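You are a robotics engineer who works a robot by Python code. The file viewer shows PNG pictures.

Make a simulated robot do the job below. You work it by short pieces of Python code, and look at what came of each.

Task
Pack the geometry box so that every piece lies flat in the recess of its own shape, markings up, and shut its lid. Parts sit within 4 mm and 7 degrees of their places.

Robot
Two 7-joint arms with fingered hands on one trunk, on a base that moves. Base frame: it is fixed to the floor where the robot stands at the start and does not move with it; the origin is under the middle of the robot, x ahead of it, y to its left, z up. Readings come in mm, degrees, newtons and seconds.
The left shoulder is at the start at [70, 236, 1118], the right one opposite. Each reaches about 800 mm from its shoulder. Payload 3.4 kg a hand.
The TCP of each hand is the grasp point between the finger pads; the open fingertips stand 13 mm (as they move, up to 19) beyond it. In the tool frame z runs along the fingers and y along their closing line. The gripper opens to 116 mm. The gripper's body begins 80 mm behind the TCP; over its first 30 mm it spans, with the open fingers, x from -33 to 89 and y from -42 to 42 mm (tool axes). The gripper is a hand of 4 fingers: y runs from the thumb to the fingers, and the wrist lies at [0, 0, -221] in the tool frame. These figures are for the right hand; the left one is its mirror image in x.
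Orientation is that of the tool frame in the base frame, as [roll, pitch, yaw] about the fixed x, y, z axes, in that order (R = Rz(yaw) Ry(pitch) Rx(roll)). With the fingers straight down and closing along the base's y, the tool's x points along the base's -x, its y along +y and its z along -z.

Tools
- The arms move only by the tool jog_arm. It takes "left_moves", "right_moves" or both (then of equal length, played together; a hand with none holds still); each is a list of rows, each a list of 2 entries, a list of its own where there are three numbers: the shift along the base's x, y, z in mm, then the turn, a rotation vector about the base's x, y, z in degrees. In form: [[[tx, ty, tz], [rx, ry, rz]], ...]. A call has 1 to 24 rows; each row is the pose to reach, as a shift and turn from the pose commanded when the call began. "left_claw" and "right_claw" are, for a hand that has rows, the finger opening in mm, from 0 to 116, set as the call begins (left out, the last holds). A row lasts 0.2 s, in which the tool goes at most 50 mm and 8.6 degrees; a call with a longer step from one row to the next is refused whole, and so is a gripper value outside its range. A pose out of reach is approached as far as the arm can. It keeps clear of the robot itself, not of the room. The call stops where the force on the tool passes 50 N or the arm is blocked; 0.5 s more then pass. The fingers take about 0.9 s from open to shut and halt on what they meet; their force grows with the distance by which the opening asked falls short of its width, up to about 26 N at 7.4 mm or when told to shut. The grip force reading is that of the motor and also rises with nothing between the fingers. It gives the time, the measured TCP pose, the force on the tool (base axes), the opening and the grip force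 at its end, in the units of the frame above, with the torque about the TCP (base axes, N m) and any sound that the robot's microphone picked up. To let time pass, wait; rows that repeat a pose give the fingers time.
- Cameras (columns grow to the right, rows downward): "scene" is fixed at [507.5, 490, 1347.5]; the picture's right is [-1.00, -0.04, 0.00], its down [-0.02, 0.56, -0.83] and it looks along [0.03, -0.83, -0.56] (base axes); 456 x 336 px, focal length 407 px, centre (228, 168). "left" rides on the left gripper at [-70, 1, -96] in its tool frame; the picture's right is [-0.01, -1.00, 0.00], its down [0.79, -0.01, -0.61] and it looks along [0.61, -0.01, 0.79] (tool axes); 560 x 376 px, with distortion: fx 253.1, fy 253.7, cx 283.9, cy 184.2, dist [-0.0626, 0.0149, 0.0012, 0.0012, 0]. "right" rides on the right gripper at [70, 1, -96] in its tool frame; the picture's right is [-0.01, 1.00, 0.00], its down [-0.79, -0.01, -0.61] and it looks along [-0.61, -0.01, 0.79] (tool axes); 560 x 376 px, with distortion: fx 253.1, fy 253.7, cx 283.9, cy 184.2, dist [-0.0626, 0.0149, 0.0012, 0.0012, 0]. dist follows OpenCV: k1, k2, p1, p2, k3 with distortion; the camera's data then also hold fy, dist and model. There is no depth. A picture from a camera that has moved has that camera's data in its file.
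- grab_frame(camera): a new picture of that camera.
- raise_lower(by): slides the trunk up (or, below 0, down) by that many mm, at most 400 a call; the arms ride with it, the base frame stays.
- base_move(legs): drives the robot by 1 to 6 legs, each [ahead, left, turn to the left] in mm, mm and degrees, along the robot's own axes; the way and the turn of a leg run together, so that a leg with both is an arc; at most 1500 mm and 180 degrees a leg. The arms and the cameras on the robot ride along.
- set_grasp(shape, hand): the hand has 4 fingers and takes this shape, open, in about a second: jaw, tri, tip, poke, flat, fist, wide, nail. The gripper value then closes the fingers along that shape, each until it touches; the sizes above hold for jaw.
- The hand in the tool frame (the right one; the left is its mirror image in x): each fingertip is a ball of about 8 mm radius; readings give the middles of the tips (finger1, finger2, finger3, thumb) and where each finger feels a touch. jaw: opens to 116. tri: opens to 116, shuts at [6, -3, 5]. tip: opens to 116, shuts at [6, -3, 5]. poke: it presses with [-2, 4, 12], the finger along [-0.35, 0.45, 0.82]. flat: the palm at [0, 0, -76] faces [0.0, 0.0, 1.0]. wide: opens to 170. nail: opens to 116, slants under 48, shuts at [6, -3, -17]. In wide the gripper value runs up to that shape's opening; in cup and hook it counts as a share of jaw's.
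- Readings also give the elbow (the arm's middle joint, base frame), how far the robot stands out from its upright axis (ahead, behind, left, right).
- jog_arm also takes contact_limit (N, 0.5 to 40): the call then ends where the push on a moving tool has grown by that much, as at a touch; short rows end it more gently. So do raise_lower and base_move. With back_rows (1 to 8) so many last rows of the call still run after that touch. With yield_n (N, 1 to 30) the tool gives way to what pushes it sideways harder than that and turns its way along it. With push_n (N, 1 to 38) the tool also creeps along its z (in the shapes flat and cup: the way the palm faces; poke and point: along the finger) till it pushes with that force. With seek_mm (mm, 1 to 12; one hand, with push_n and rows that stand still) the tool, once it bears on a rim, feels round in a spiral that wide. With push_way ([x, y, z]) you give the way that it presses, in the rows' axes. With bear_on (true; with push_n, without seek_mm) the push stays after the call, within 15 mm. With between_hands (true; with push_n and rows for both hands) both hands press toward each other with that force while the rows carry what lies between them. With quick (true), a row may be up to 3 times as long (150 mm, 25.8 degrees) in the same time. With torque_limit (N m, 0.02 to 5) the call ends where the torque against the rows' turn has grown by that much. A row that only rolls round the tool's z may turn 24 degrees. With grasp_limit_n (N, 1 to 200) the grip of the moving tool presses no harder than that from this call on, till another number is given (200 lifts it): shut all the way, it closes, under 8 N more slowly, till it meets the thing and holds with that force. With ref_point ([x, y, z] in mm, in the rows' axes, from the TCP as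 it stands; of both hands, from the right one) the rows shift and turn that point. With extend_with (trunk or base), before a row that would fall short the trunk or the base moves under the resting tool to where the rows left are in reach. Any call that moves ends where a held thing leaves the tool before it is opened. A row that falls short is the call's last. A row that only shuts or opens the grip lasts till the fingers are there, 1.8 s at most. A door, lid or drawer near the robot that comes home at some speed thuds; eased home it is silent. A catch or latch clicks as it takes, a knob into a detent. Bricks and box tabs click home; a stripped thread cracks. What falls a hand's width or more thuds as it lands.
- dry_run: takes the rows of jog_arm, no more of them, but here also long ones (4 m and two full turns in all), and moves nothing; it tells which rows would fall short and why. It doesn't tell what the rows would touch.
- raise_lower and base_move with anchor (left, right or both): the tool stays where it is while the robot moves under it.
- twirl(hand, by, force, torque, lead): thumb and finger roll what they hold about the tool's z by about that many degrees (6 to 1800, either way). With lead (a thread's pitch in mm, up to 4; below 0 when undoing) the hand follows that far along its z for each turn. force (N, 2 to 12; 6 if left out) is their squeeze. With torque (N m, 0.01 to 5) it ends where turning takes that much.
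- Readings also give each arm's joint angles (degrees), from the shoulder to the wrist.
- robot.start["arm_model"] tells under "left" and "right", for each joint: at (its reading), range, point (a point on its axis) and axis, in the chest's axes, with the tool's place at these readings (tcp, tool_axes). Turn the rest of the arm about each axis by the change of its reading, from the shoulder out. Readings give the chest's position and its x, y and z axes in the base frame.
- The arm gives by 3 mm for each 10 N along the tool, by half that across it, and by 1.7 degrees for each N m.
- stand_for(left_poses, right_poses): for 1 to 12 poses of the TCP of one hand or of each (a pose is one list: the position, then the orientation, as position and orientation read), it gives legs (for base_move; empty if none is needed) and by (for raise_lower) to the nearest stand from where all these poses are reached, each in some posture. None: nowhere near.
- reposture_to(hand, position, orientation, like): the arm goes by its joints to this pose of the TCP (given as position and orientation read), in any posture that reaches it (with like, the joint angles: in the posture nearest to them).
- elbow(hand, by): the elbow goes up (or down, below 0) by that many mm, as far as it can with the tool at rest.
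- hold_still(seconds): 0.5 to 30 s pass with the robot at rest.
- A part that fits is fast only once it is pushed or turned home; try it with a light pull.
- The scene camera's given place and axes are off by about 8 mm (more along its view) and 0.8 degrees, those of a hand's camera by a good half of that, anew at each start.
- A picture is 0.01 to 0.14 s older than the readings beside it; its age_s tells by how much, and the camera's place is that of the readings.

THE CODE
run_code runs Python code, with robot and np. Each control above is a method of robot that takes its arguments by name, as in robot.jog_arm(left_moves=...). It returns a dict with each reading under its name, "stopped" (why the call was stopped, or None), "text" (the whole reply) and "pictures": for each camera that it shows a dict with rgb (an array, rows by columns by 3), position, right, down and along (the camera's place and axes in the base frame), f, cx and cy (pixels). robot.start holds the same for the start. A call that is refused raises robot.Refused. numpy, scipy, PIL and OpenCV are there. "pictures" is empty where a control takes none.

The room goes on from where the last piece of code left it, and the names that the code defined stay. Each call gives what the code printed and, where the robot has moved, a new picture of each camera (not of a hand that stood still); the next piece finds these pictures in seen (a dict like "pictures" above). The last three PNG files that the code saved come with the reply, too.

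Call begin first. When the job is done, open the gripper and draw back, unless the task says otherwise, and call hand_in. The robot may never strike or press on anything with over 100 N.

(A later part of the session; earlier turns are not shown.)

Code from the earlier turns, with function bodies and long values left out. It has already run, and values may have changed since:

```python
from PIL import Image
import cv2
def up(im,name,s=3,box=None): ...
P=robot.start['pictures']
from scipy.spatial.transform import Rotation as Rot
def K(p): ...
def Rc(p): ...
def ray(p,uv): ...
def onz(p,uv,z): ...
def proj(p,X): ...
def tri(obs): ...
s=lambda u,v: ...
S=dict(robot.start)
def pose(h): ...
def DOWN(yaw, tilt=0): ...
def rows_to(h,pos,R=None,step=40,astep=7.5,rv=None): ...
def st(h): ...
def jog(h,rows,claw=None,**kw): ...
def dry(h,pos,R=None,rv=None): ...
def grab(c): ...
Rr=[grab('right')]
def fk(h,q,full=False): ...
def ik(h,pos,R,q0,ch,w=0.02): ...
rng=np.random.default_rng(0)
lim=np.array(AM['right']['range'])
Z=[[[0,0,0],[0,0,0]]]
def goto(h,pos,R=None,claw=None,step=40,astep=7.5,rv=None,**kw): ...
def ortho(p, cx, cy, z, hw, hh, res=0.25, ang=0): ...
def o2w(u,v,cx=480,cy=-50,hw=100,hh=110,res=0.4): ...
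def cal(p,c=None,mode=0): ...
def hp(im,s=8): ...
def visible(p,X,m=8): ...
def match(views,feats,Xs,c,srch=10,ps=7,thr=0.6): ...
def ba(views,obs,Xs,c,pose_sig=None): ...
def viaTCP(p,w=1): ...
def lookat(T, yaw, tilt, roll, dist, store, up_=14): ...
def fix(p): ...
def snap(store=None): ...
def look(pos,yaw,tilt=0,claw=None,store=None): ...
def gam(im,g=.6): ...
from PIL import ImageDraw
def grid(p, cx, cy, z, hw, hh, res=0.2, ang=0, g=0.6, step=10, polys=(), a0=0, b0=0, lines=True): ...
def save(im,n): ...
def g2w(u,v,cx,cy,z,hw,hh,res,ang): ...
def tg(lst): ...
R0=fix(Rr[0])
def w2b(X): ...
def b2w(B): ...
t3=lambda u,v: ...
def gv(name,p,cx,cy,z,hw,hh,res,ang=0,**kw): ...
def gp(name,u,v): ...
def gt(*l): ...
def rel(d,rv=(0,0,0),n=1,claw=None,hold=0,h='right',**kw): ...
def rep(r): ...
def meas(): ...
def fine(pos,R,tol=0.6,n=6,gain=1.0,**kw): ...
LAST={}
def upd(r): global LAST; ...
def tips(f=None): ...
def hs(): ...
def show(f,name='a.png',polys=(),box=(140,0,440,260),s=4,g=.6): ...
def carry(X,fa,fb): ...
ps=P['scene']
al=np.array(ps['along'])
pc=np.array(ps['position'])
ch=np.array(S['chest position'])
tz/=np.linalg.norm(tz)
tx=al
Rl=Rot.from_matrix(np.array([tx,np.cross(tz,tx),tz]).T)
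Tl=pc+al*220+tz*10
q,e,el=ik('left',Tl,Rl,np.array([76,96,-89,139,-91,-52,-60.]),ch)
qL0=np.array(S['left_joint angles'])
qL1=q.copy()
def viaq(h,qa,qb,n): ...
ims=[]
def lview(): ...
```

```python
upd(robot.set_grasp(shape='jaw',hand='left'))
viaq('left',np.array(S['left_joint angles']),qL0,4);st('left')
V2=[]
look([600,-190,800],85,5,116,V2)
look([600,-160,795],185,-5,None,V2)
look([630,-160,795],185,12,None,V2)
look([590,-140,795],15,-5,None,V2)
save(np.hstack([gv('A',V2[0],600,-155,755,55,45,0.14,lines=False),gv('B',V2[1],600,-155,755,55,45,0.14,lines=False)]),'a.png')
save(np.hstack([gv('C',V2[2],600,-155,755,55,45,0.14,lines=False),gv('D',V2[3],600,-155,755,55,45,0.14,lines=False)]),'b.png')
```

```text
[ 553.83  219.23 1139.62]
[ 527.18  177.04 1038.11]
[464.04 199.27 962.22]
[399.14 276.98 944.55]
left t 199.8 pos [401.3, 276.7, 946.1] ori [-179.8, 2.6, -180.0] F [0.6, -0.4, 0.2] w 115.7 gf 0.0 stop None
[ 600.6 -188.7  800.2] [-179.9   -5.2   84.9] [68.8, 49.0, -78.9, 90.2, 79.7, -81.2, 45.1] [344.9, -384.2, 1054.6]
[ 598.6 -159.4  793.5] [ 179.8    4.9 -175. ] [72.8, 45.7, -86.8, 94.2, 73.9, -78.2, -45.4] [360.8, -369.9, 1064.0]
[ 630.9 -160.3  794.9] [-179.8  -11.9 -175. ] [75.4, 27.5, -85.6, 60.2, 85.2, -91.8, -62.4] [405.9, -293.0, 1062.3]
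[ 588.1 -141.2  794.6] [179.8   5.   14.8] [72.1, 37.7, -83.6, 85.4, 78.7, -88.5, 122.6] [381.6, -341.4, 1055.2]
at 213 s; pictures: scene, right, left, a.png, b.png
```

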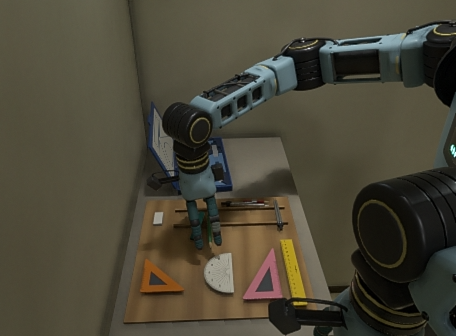

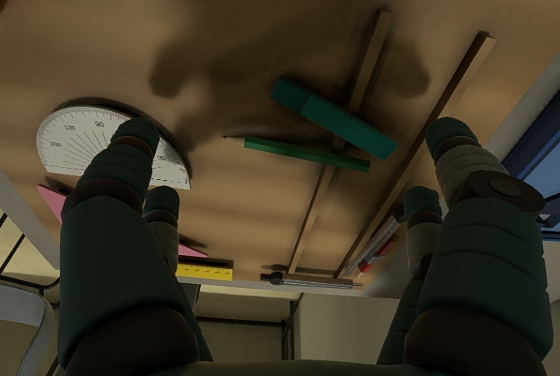

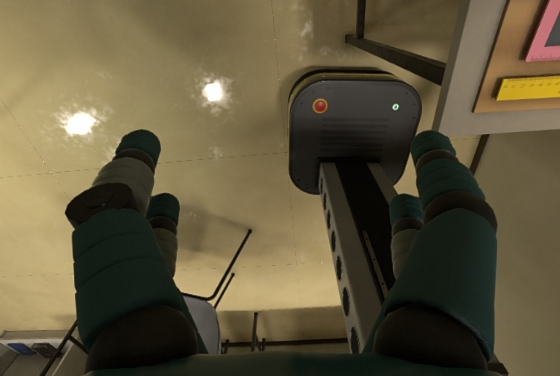

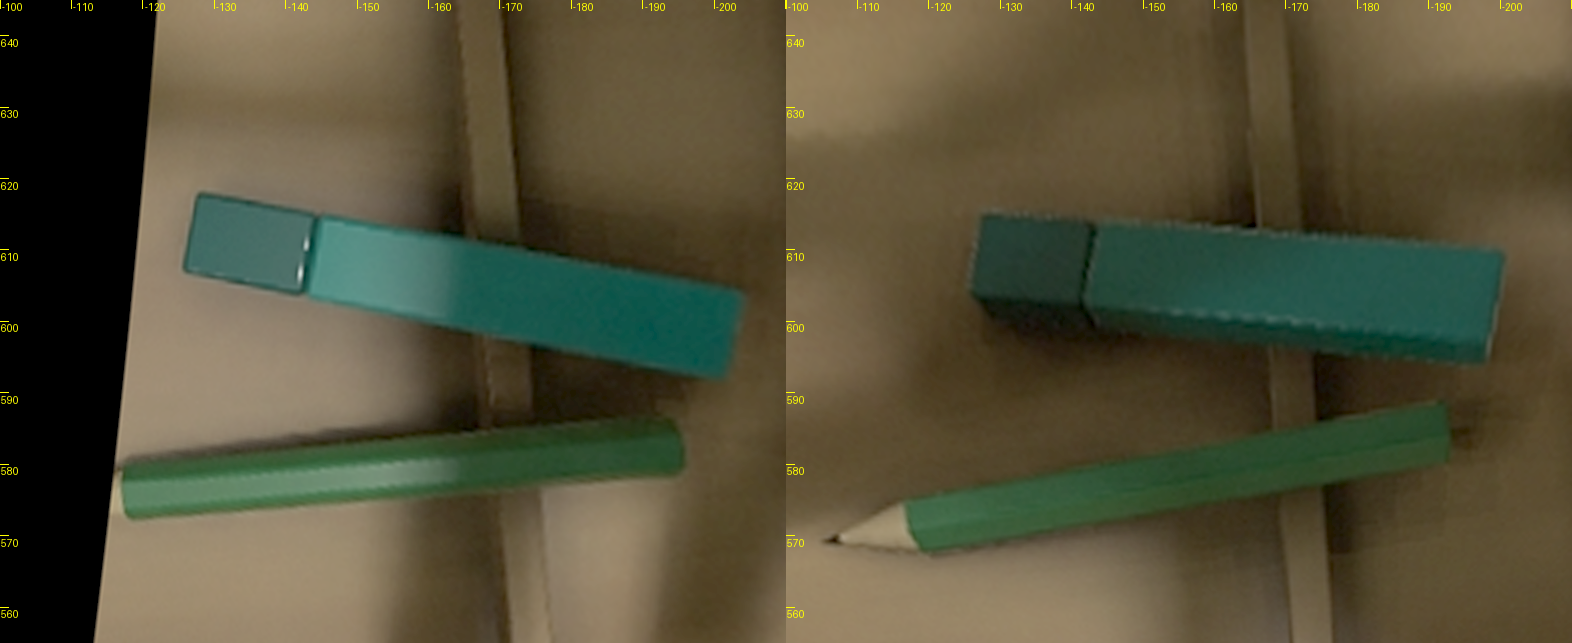

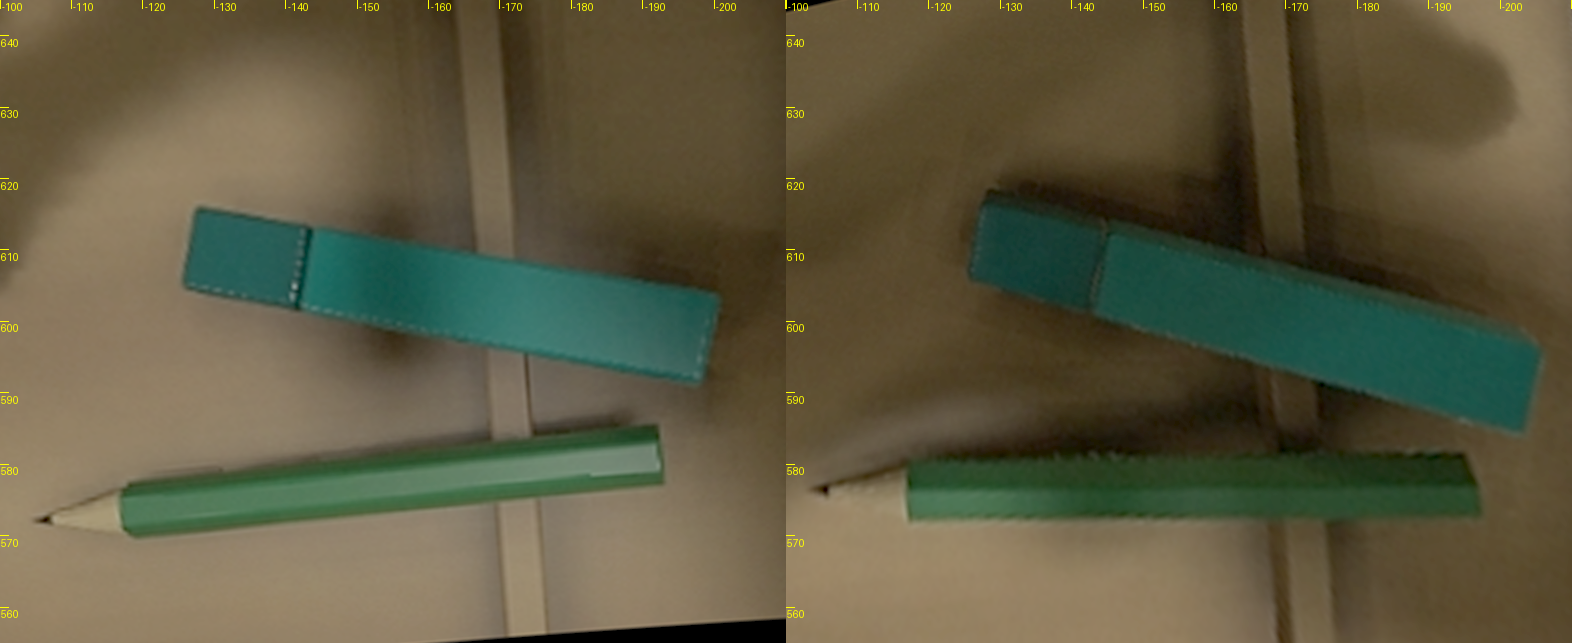

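```python
h=786
print('cap far',gt(('A',200,192),('B',982-h,211),('C',197,207),('D',985-h,203)))
print('cap near',gt(('A',184,270),('B',971-h,290),('C',183,286),('D',969-h,278)))
print('end far',gt(('A',746,293),('B',1505-h,252),('C',720,294),('D',1544-h,348)))
print('end near',gt(('A',727,380),('B',1492-h,340),('C',701,385),('D',1525-h,436)))
print('pen tip',gt(('B',821-h,541),('C',33,521),('D',807-h,491)))
print('pen cone',gt(('A',123,492),('B',912-h,527),('C',123,510),('D',908-h,491)))
print('pen end',gt(('A',680,446),('B',1448-h,432),('C',661,454),('D',1473-h,485)))
print('case bottom near end',w2b(onz(*gp('B',1485-h,364),758)), 'cap bottom',onz(*gp('B',990-h,315),746))
```

```text
cap far (array([ 616.7, -127.6,  754.2]), 3.0)
cap near (array([ 605.8, -125.5,  753.5]), 2.9)
end far (array([ 602.7, -198.1,  766.5]), 2.2)
end near (array([ 591.3, -196. ,  766.2]), 2.5)
pen tip (array([ 571.6, -101.8,  748.3]), 0.5)
pen cone (array([ 573.7, -116.3,  750.5]), 3.3)
pen end (array([ 582.1, -191.7,  761.6]), 2.5)
case bottom near end [ 12.17 216.79 758.  ] cap bottom [ 606.28 -125.72  746.  ]
at 213 s; pictures: none, as the robot has not moved
```

```python
A_=np.array([611.2,-126.5,753.8]);B_=np.array([597,-197,766.3]);ax=(A_-B_)/np.linalg.norm(A_-B_)
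sd=np.cross([0,0,1],ax);sd*=5.7/np.linalg.norm(sd)
Rg=DOWN(78.6,2)
ball=(A_+B_)/2+ax*12;ball[2]=755
Tg=ball-Rg.apply([-19,0,4.7])
goto('right',[600,-130,805],DOWN(40,0))
goto('right',Tg+[0,0,30],Rg,16)
goto('right',Tg+[0,0,12],Rg,step=6)
f=fine(Tg+[0,0,12],Rg);hs()
show(f,polys=[([A_+sd,A_-sd,B_-sd,B_+sd],'yellow')]+[([t],'red') for t in tips(f)]+[([t-[0,0,12]],'cyan') for t in tips(f)])
```

```text
fine 1 err [ 0.21 -0.13  0.03] [ 0.04 -0.02  0.11] F [1.1, -0.1, -0.7] 
w 15.5 gf 0.1 F [1.1, -0.1, -0.7] tips [[18.9, 16.3, 4.3], [-18.8, 16.2, 4.5], [-18.7, -15.4, 5.1], [17.6, -15.9, 4.9]] touch None None
at 217 s; pictures: scene, right, a.png
```

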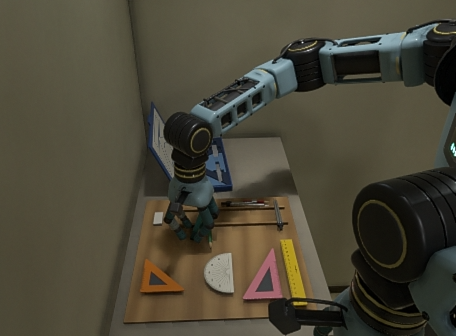

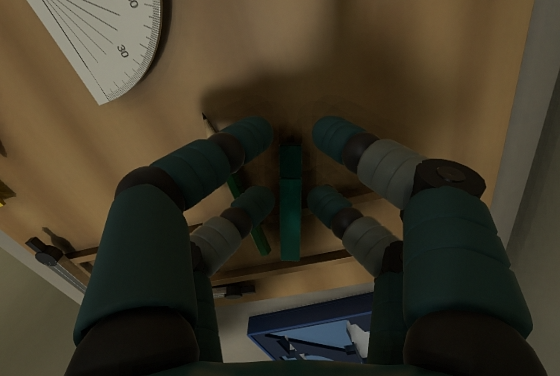

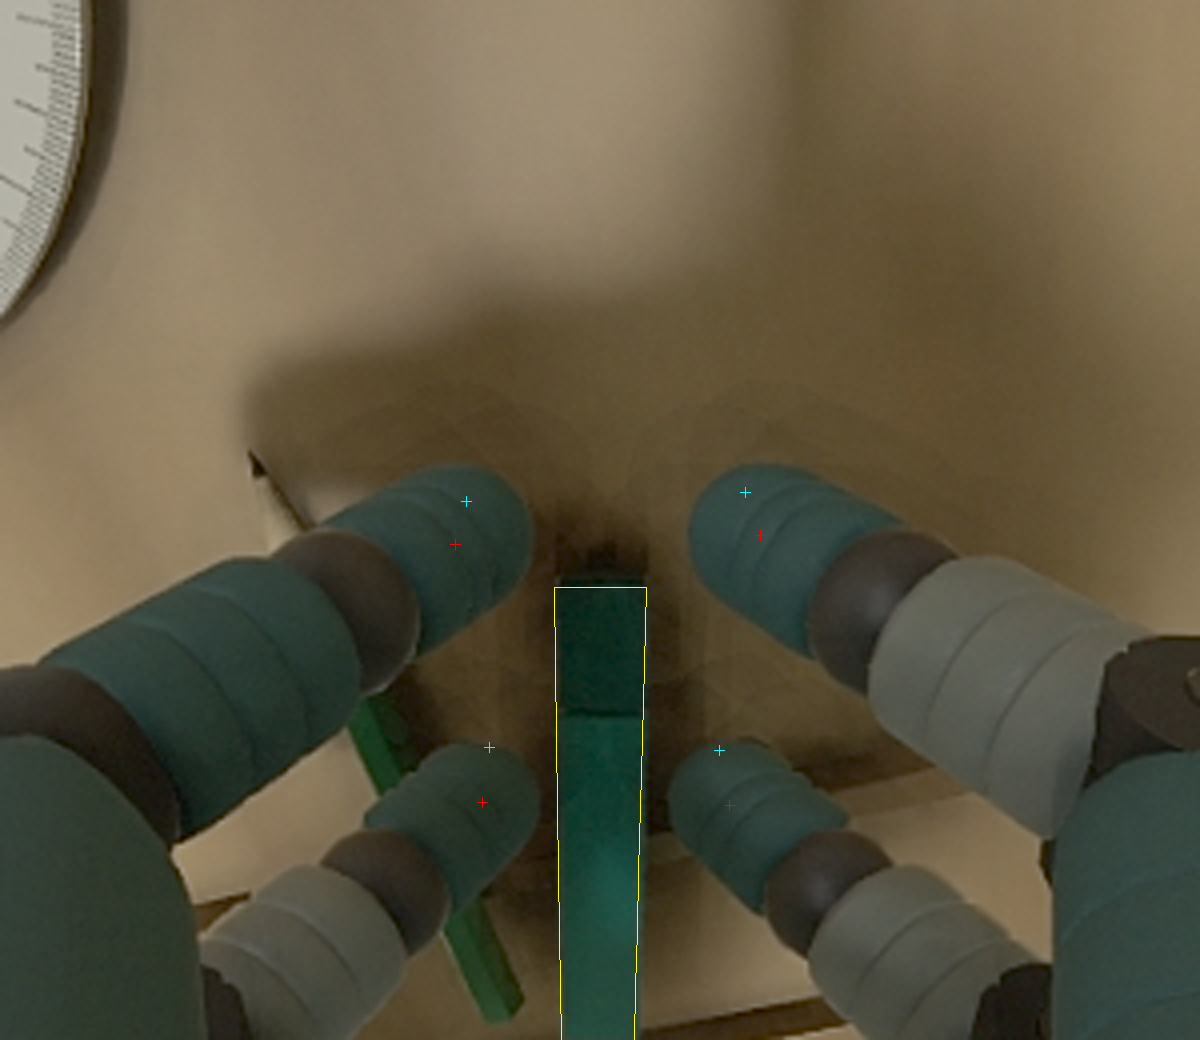

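```python
def descend(T,R,step=3,lim=2,tol=0.5,nmax=12,verbose=True):
    # go to T in short measured steps, correcting sideways on the way
    for i in range(nmax):
        t,Rm,f=meas();d=T-t
        if d[2]>-tol: break
        dd=d.copy();dd[2]=max(d[2],-step)
        rel(dd,(R*Rm.inv()).as_rotvec(degrees=True),n=2,contact_limit=lim)
        if S['stopped']: t,Rm,f=meas();break
    if verbose: print('descend',i,'err',f['T']-T,S['stopped'],S['right_ft_force'],LAST.get('right_touch'))
    return f
f=descend(Tg-[0,0,1],Rg)
show(f,'a.png',polys=[([A_+sd,A_-sd,B_-sd,B_+sd],'yellow')]+[([t],'red') for t in tips(f)])
print(tips(f))
```

```text
descend 4 err [-0.26  1.23  1.5 ] stopped in row 2 (right hand): the force on the tool changed by as much as was asked; the commanded pose now lies on the row's line, as far along as the tool got [-0.6, 0.0, -1.0] None
[[ 629.72 -115.12  757.3 ]
 [ 622.   -151.99  755.71]
 [ 591.08 -145.48  755.04]
 [ 597.92 -109.86  756.58]]
at 222 s; pictures: scene, right, a.png
```

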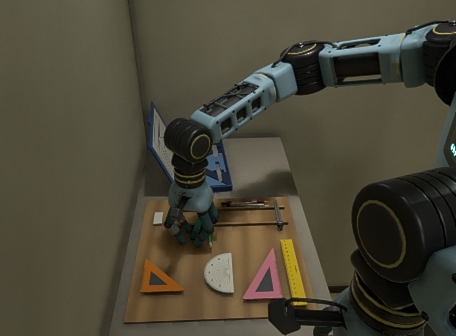

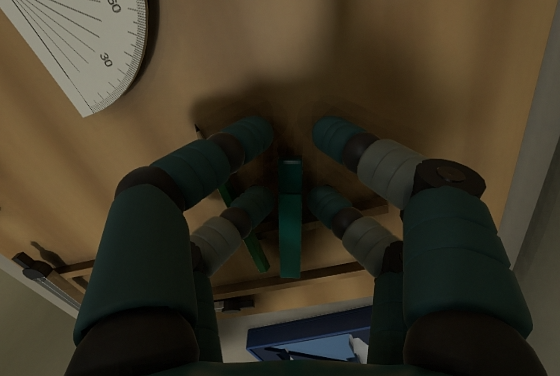

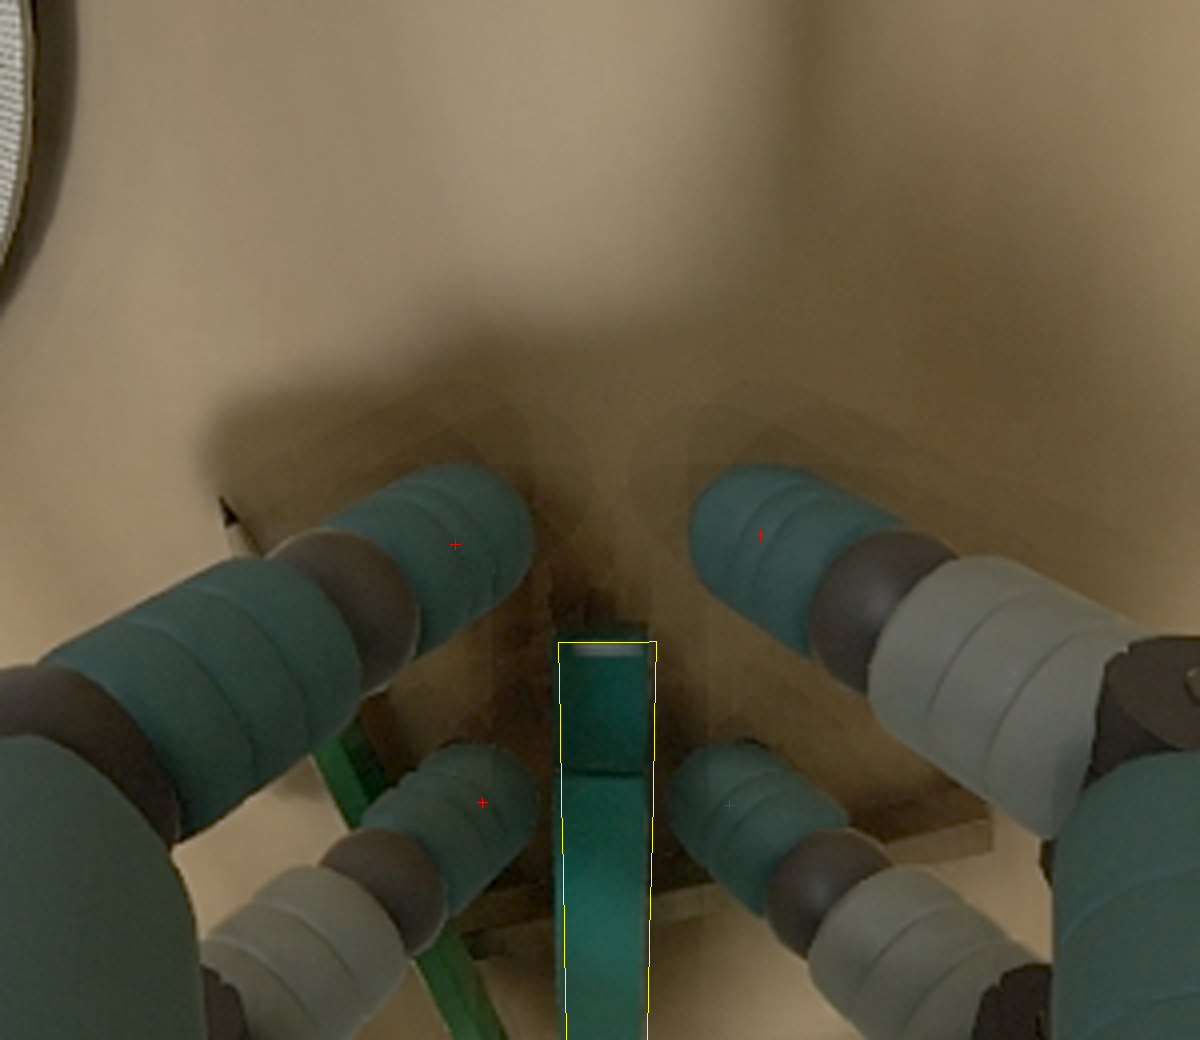

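```python
rel(-ax*2*[1,1,0]+[0,0,-1],n=2,hold=1,contact_limit=3);hs()
t,R,f0=meas();print(tips(f0))
rel([0,0,0],claw=7,hold=3,grasp_limit_n=5);hs()
t,R,f1=meas();print(tips(f1))
show(f1,'a.png',polys=[([A_+sd,A_-sd,B_-sd,B_+sd],'yellow')]+[([t],'red') for t in tips(f1)],box=(190,100,390,300),s=5)
rel([0,0,8],n=4);hs()
upd(robot.hold_still(seconds=2));hs()
t,R,f=meas()
show(f,'b.png',polys=[(carry([A_+sd,A_-sd,B_-sd,B_+sd],f1,f),'yellow')]+[([t],'red') for t in tips(f)],box=(190,100,390,300),s=5)
```

```text
w 15.5 gf 0.0 F [-0.5, 1.5, 1.8] tips [[18.9, 16.3, 4.3], [-18.8, 16.2, 4.5], [-18.7, -15.4, 5.1], [17.6, -15.9, 4.9]] touch [None, [-22.9, 18.2, 13.6], [-22.7, -17.8, 13.3], None] stopped in row 3 (right hand): the force on the tool changed by as much as was asked; the commanded pose now lies on the row's line, as far along as the tool got
[[ 628.93 -117.67  757.53]
 [ 621.23 -154.54  755.96]
 [ 590.3  -148.04  755.26]
 [ 597.14 -112.41  756.79]]
w 10.4 gf 5.1 F [-0.5, 0.3, -0.6] tips [[18.4, 5.8, 1.7], [-18.7, 12.1, 4.1], [-19.9, -11.6, 4.2], [18.1, -9.1, 3.0]] touch [None, [-19.3, 6.3, 3.7], [-17.8, -6.7, 2.8], None] None
[[ 618.45 -116.12  759.7 ]
 [ 617.16 -153.62  755.94]
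 [ 593.71 -150.    755.75]
 [ 603.81 -113.36  758.36]]
w 10.4 gf 5.1 F [1.0, 0.3, 1.0] tips [[18.4, 5.8, 1.7], [-18.7, 12.1, 4.1], [-19.9, -11.6, 4.2], [18.1, -9.1, 3.0]] touch [None, [-18.9, 5.7, 4.4], [-18.4, -5.7, 3.6], None] None
w 10.4 gf 4.9 F [0.3, 0.2, 0.1] tips [[18.4, 5.8, 1.7], [-18.7, 12.1, 4.1], [-19.9, -11.6, 4.2], [18.1, -9.1, 3.0]] touch [None, [-18.6, 5.4, 4.5], [-18.0, -6.3, 3.1], None] None
at 228 s; pictures: scene, right, a.png, b.png
```

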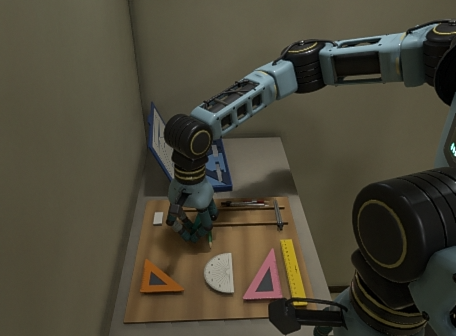

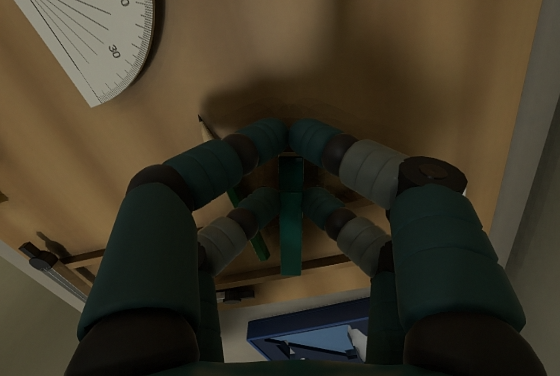

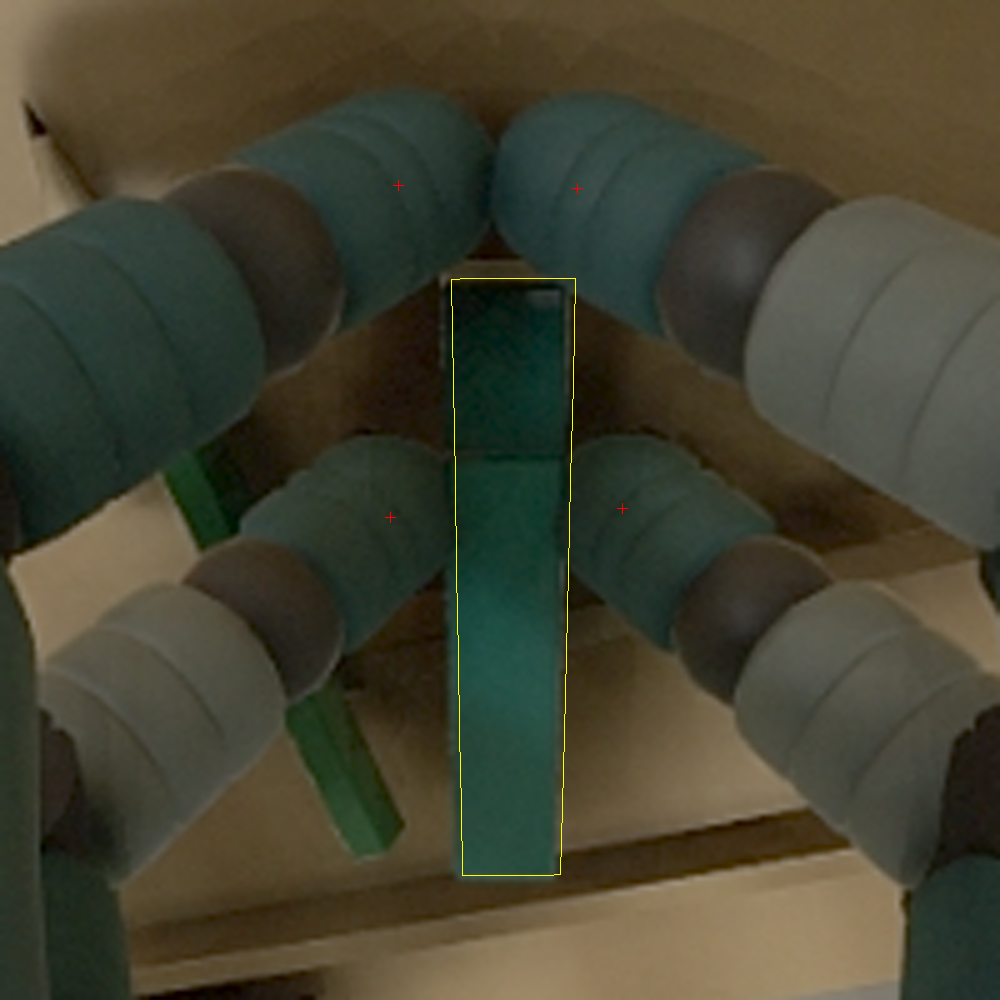

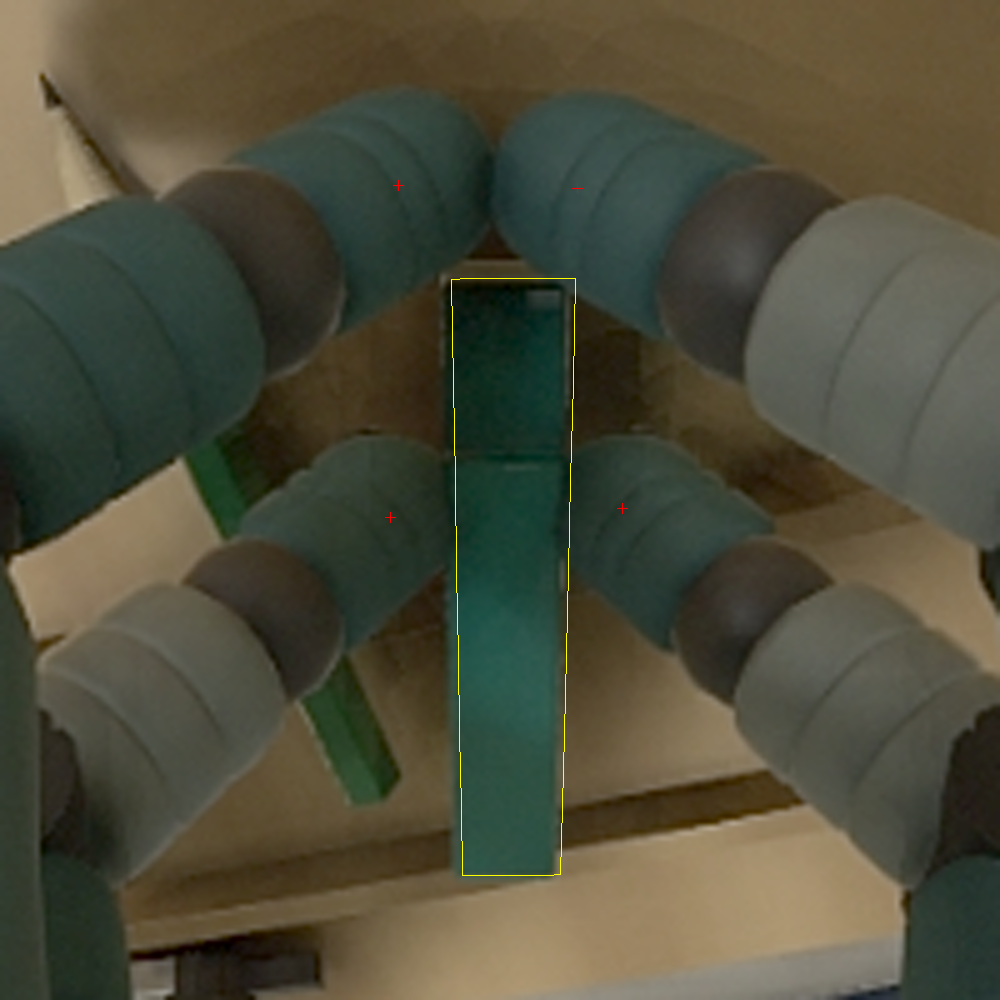

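```python
def to_tool(X,f): return f['R'].inv().apply(np.array(X)-f['T'])
def to_w(X,f): return f['T']+f['R'].apply(np.array(X))
case_t=to_tool([A_+sd,A_-sd,B_-sd,B_+sd],f1)+[0,-0.6,0];print(case_t)
goto('right',pose('right')[0]+[0,0,45],None,step=12);hs()
ch=np.array(S['chest position'])
Rl=Rot.from_matrix(np.array([[0,0,1],np.cross([0,-1,0],[0,0,1]),[0,-1,0]]).T)
Tl=np.array([470,230,810.])
q,e,el=ik('left',Tl,Rl,np.array(S['left_joint angles']),ch);print(q,e,el)
for k in range(6):
    q_,e,el=ik('left',Tl,Rl,rng.uniform(lim[:,0],lim[:,1]),ch);print(q_.round(),round(e,1),el.round())
print([ (fk('left',np.array(S['left_joint angles'])*(1-i/4)+q*i/4)[0]+ch).round() for i in range(5)])
```

```text
[[  6.53  -5.52   7.14]
 [  6.59   5.88   7.17]
 [-64.82   6.24  -7.98]
 [-64.87  -5.16  -8.  ]]
w 10.4 gf 5.2 F [-0.2, 0.3, -0.5] tips [[18.4, 5.8, 1.7], [-18.7, 12.1, 4.1], [-19.9, -11.6, 4.2], [18.1, -9.1, 3.0]] touch [None, [-19.1, 6.0, 3.9], [-17.4, -5.4, 2.8], None] None
[ 21.92  61.56 -58.23  81.62 -15.17  74.16 -35.18] 0.010517523258281014 [229.41 507.79 988.64]
[   1.    5.   26.   90.   93. -115. -172.] 37.7 [190. 314. 853.]
[  88.   -2.  147.   87.  -86. -115.   93.] 39.0 [ 432.  286. 1092.]
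[  77.   57. -137.   82. -156.  -76.  119.] 0.0 [ 314.  499. 1067.]
[170. 111. 147.  99. -14.  64. -40.] 64.6 [ 163.  529. 1009.]
[ -3.  31.  -2.  82. -59.  93. -10.] 0.0 [177. 421. 889.]
[  3.   7.  24.  82. -87. 115.  -3.] 0.0 [198. 322. 855.]
[array([399., 278., 946.]), array([382., 240., 916.]), array([390., 208., 901.]), array([426., 200., 874.]), array([470., 230., 810.])]
at 229 s; pictures: scene, right
```

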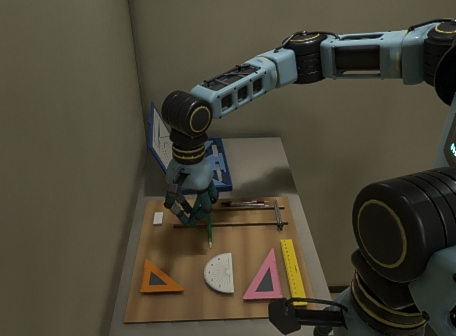

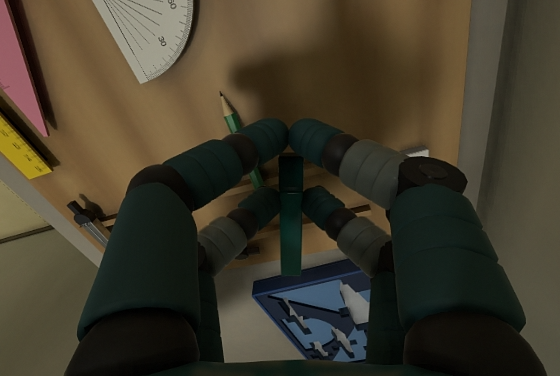

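```python
viaq('left',np.array(S['left_joint angles']),q,3);st('left')
goto('right',[520,-20,840],DOWN(85,20),step=25,astep=4);hs()
goto('right',[480,40,860],DOWN(90,25),step=25,astep=4);hs()
pl=grab('left');print(proj(pl,pose('right')[0][None]))
up(gam(pl['rgb'],.5),'a.png',6,(190,60,380,230))
```

```text
[381.09 228.06 910.47]
[412.32 198.67 885.88]
[470.6 229.5 810. ]
left t 233.1 pos [470.8, 229.0, 810.2] ori [-11.7, -89.7, 101.5] F [-0.4, -0.9, -0.6] w 115.7 gf 0.1 stop None
w 10.4 gf 5.2 F [-1.2, 0.7, 0.3] tips [[18.4, 5.8, 1.7], [-18.7, 12.1, 4.1], [-19.9, -11.6, 4.2], [18.1, -9.1, 3.0]] touch [None, [-18.9, 6.0, 4.6], [-18.3, -4.9, 3.6], None] None
w 10.4 gf 5.0 F [0.1, 0.5, -1.2] tips [[18.4, 5.8, 1.7], [-18.7, 12.1, 4.1], [-19.9, -11.6, 4.2], [18.1, -9.1, 3.0]] touch [None, [-19.0, 6.4, 3.9], [-19.3, -6.4, 4.2], None] None
[[292.04 115.48]]
at 237 s; pictures: scene, right, left, a.png
```

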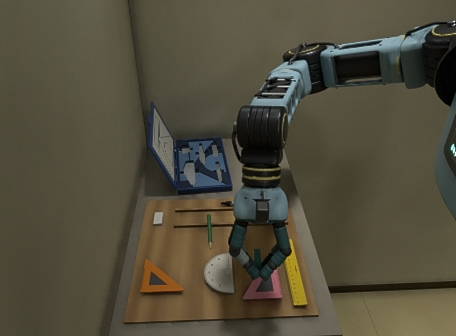

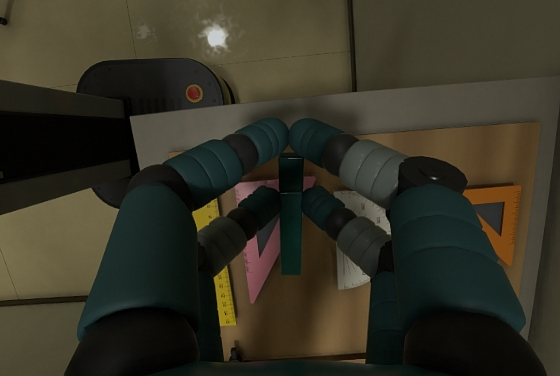

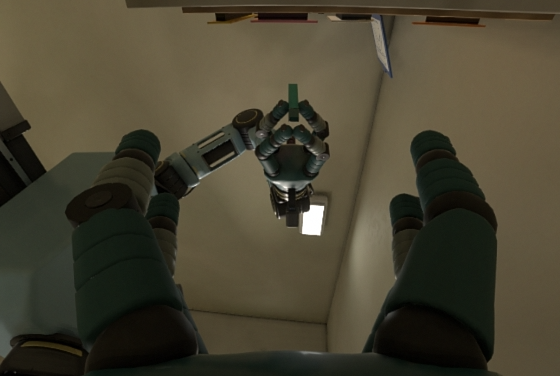

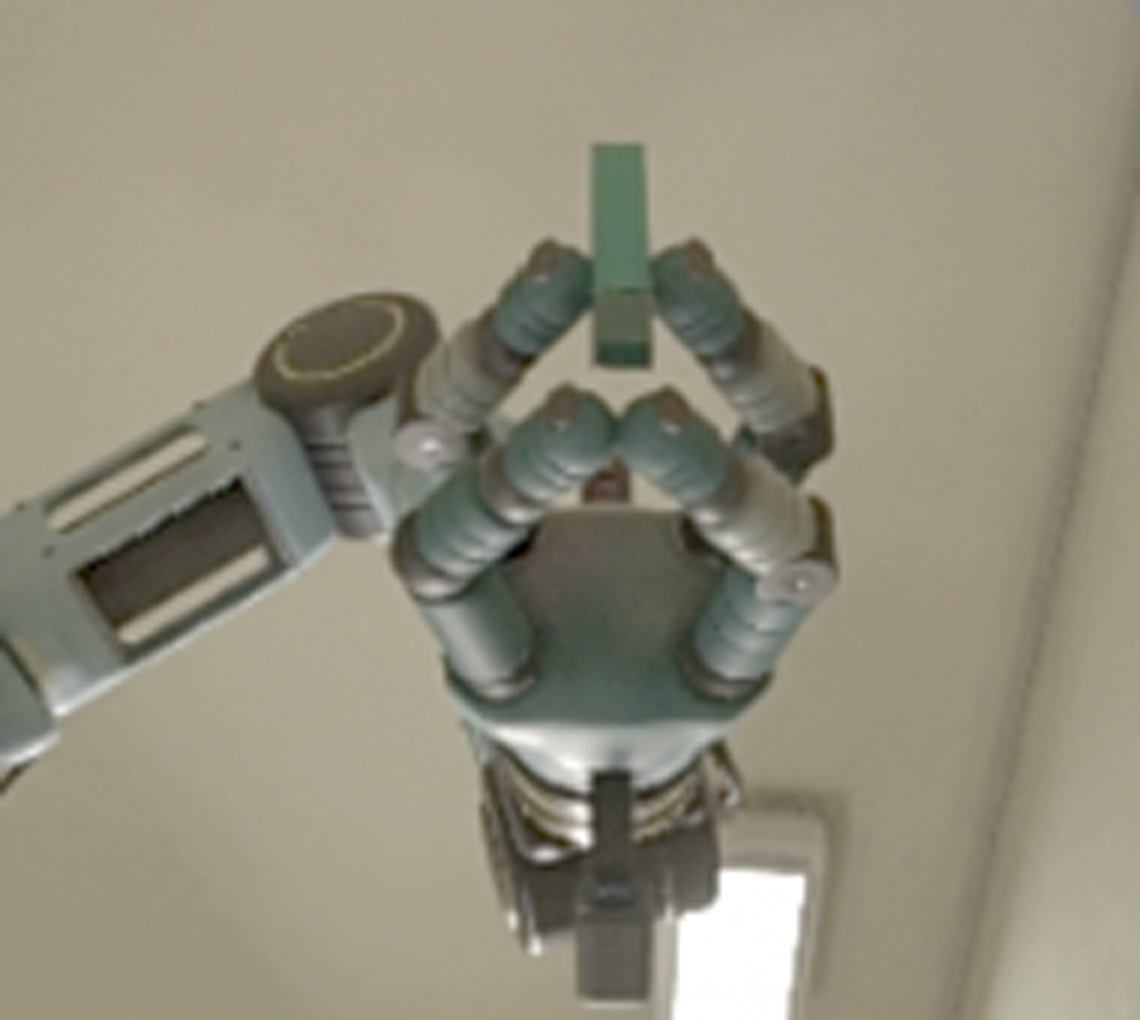

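```python
print(onz(R0,t3(268,5),741),onz(R0,t3(362,345),741),onz(fix(Rr[-1]),(27,151),741))
def box_polys():
    z=752.3
    rect=lambda a0,a1,b0,b1,z=z:b2w([[a0,b0,z],[a0,b1,z],[a1,b1,z],[a1,b0,z]])
    return dict(pencil=rect(-43.1,-32.5,0,93.8),case=rect(-45.7,-31.5,-101.4,-25.2),eraser=rect(31.3,52.2,-93.2,-53.3),ruler=rect(36.2,63,-82,80.2),
      divider=b2w([[3.2,8,z],[8,-10,z],[4.6,-90,z],[3,-102.2,z],[-3.6,-102.2,z],[-5,-90,z],[-8.6,-10,z],[-3.9,8,z]]),
      compass=b2w([[29.5,99.5,z],[36.5,99.5,z],[52.3,32,z],[52.3,17,z],[44.7,-15.5,z],[24.5,-15.8,z],[23.3,-3,z],[24.8,81,z]]))
BP=box_polys()
def place_pose(Xt,Xw):
    # tool pose that brings tool-frame points Xt onto world points Xw
    Xt=np.array(Xt);Xw=np.array(Xw);R,_=Rot.align_vectors(Xw-Xw.mean(0),Xt-Xt.mean(0));return Xw.mean(0)-R.apply(Xt.mean(0)),R
zt=767
Tp,Rp=place_pose(case_t,b2w([[-38.6-5.7,-63.3+36.5,zt],[-38.6+5.7,-63.3+36.5,zt],[-38.6+5.7,-63.3-36.5,zt],[-38.6-5.7,-63.3-36.5,zt]]))
print(Tp,Rp.as_euler('xyz',degrees=True),Tp+Rp.apply([0,0,-221]))
dry('right',Tp+[0,0,30],Rp)
goto('right',[540,-200,830],DOWN(99,12),step=30,astep=4);hs()
goto('right',Tp+[-5,40,35],Rp,step=30,astep=4);hs();print(S['stands out'],S['right_joint angles'])
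```

```text
[ 505.82 -569.82  741.  ] [ 602.69 -559.46  741.  ] [ 402.11 -580.12  741.  ]
[ 583.4  -453.61  772.64] [179.93 -11.98  99.18] [ 590.46 -498.92  988.83]
every row is in reach
right fingertips at the last pose, as now bent (base frame): [[586.0, -433.0, 807.0], [598.0, -468.0, 797.0], [574.0, -472.0, 797.0], [571.0, -436.0, 806.0]]
w 10.4 gf 4.9 F [0.1, -0.2, 0.5] tips [[18.4, 5.8, 1.7], [-18.7, 12.1, 4.1], [-19.9, -11.6, 4.2], [18.1, -9.1, 3.0]] touch [None, [-19.2, 5.8, 4.7], [-19.0, -6.4, 4.1], None] None
w 10.4 gf 4.8 F [0.8, -0.7, -0.2] tips [[18.4, 5.8, 1.7], [-18.7, 12.1, 4.1], [-19.9, -11.6, 4.2], [18.1, -9.1, 3.0]] touch [None, [-19.4, 6.2, 4.2], [-18.3, -6.2, 3.8], None] None
[548.0, 263.0, 533.0, 555.0] [67.0, 67.0, -75.5, 68.9, 96.2, -82.1, -10.2]
at 242 s; pictures: scene, right, left
```

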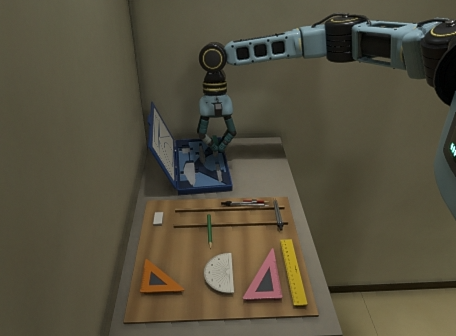

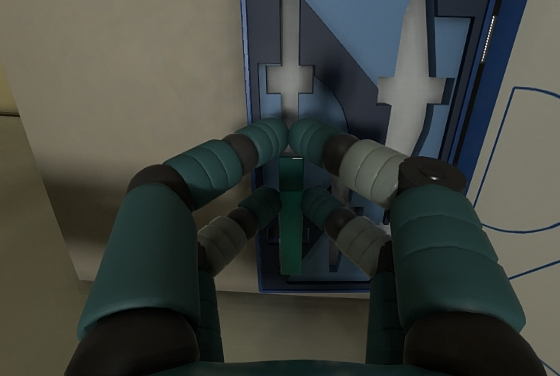

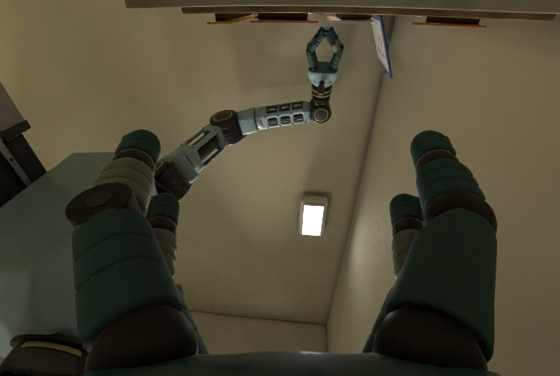

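```python
goto('right',Tp+[0,0,10],Rp,step=8,contact_limit=4);hs();print(S['stands out'])
f=fine(Tp+[0,0,4],Rp,contact_limit=3)
def ov(f,extra=(),name='a.png',box=(190,20,410,300),s=4,g=.5):
    return show(f,name,polys=[(v,'cyan') for v in BP.values()]+list(extra),box=box,s=s,g=g)
ov(f,[(to_w(case_t,f),'yellow')]);print(w2b(to_w(case_t,f)))
```

```text
w 10.4 gf 5.1 F [-0.1, -0.4, -1.0] tips [[18.4, 5.8, 1.7], [-18.7, 12.1, 4.1], [-19.9, -11.6, 4.2], [18.1, -9.1, 3.0]] touch [None, [-19.1, 6.3, 5.0], [-18.4, -6.0, 3.8], None] None
[554.0, 263.0, 534.0, 588.0]
fine 3 err [ 0.09  0.13 -0.18] [ 0.02  0.06 -0.06] F [-0.3, 0.3, 0.2] [None, [-19.3, 6.2, 3.9], [-19.0, -6.1, 4.3], None]
[[-44.18 -26.68 770.83]
 [-32.78 -26.69 770.82]
 [-32.86 -99.68 770.77]
 [-44.26 -99.67 770.78]]
at 247 s; pictures: scene, right, a.png
```

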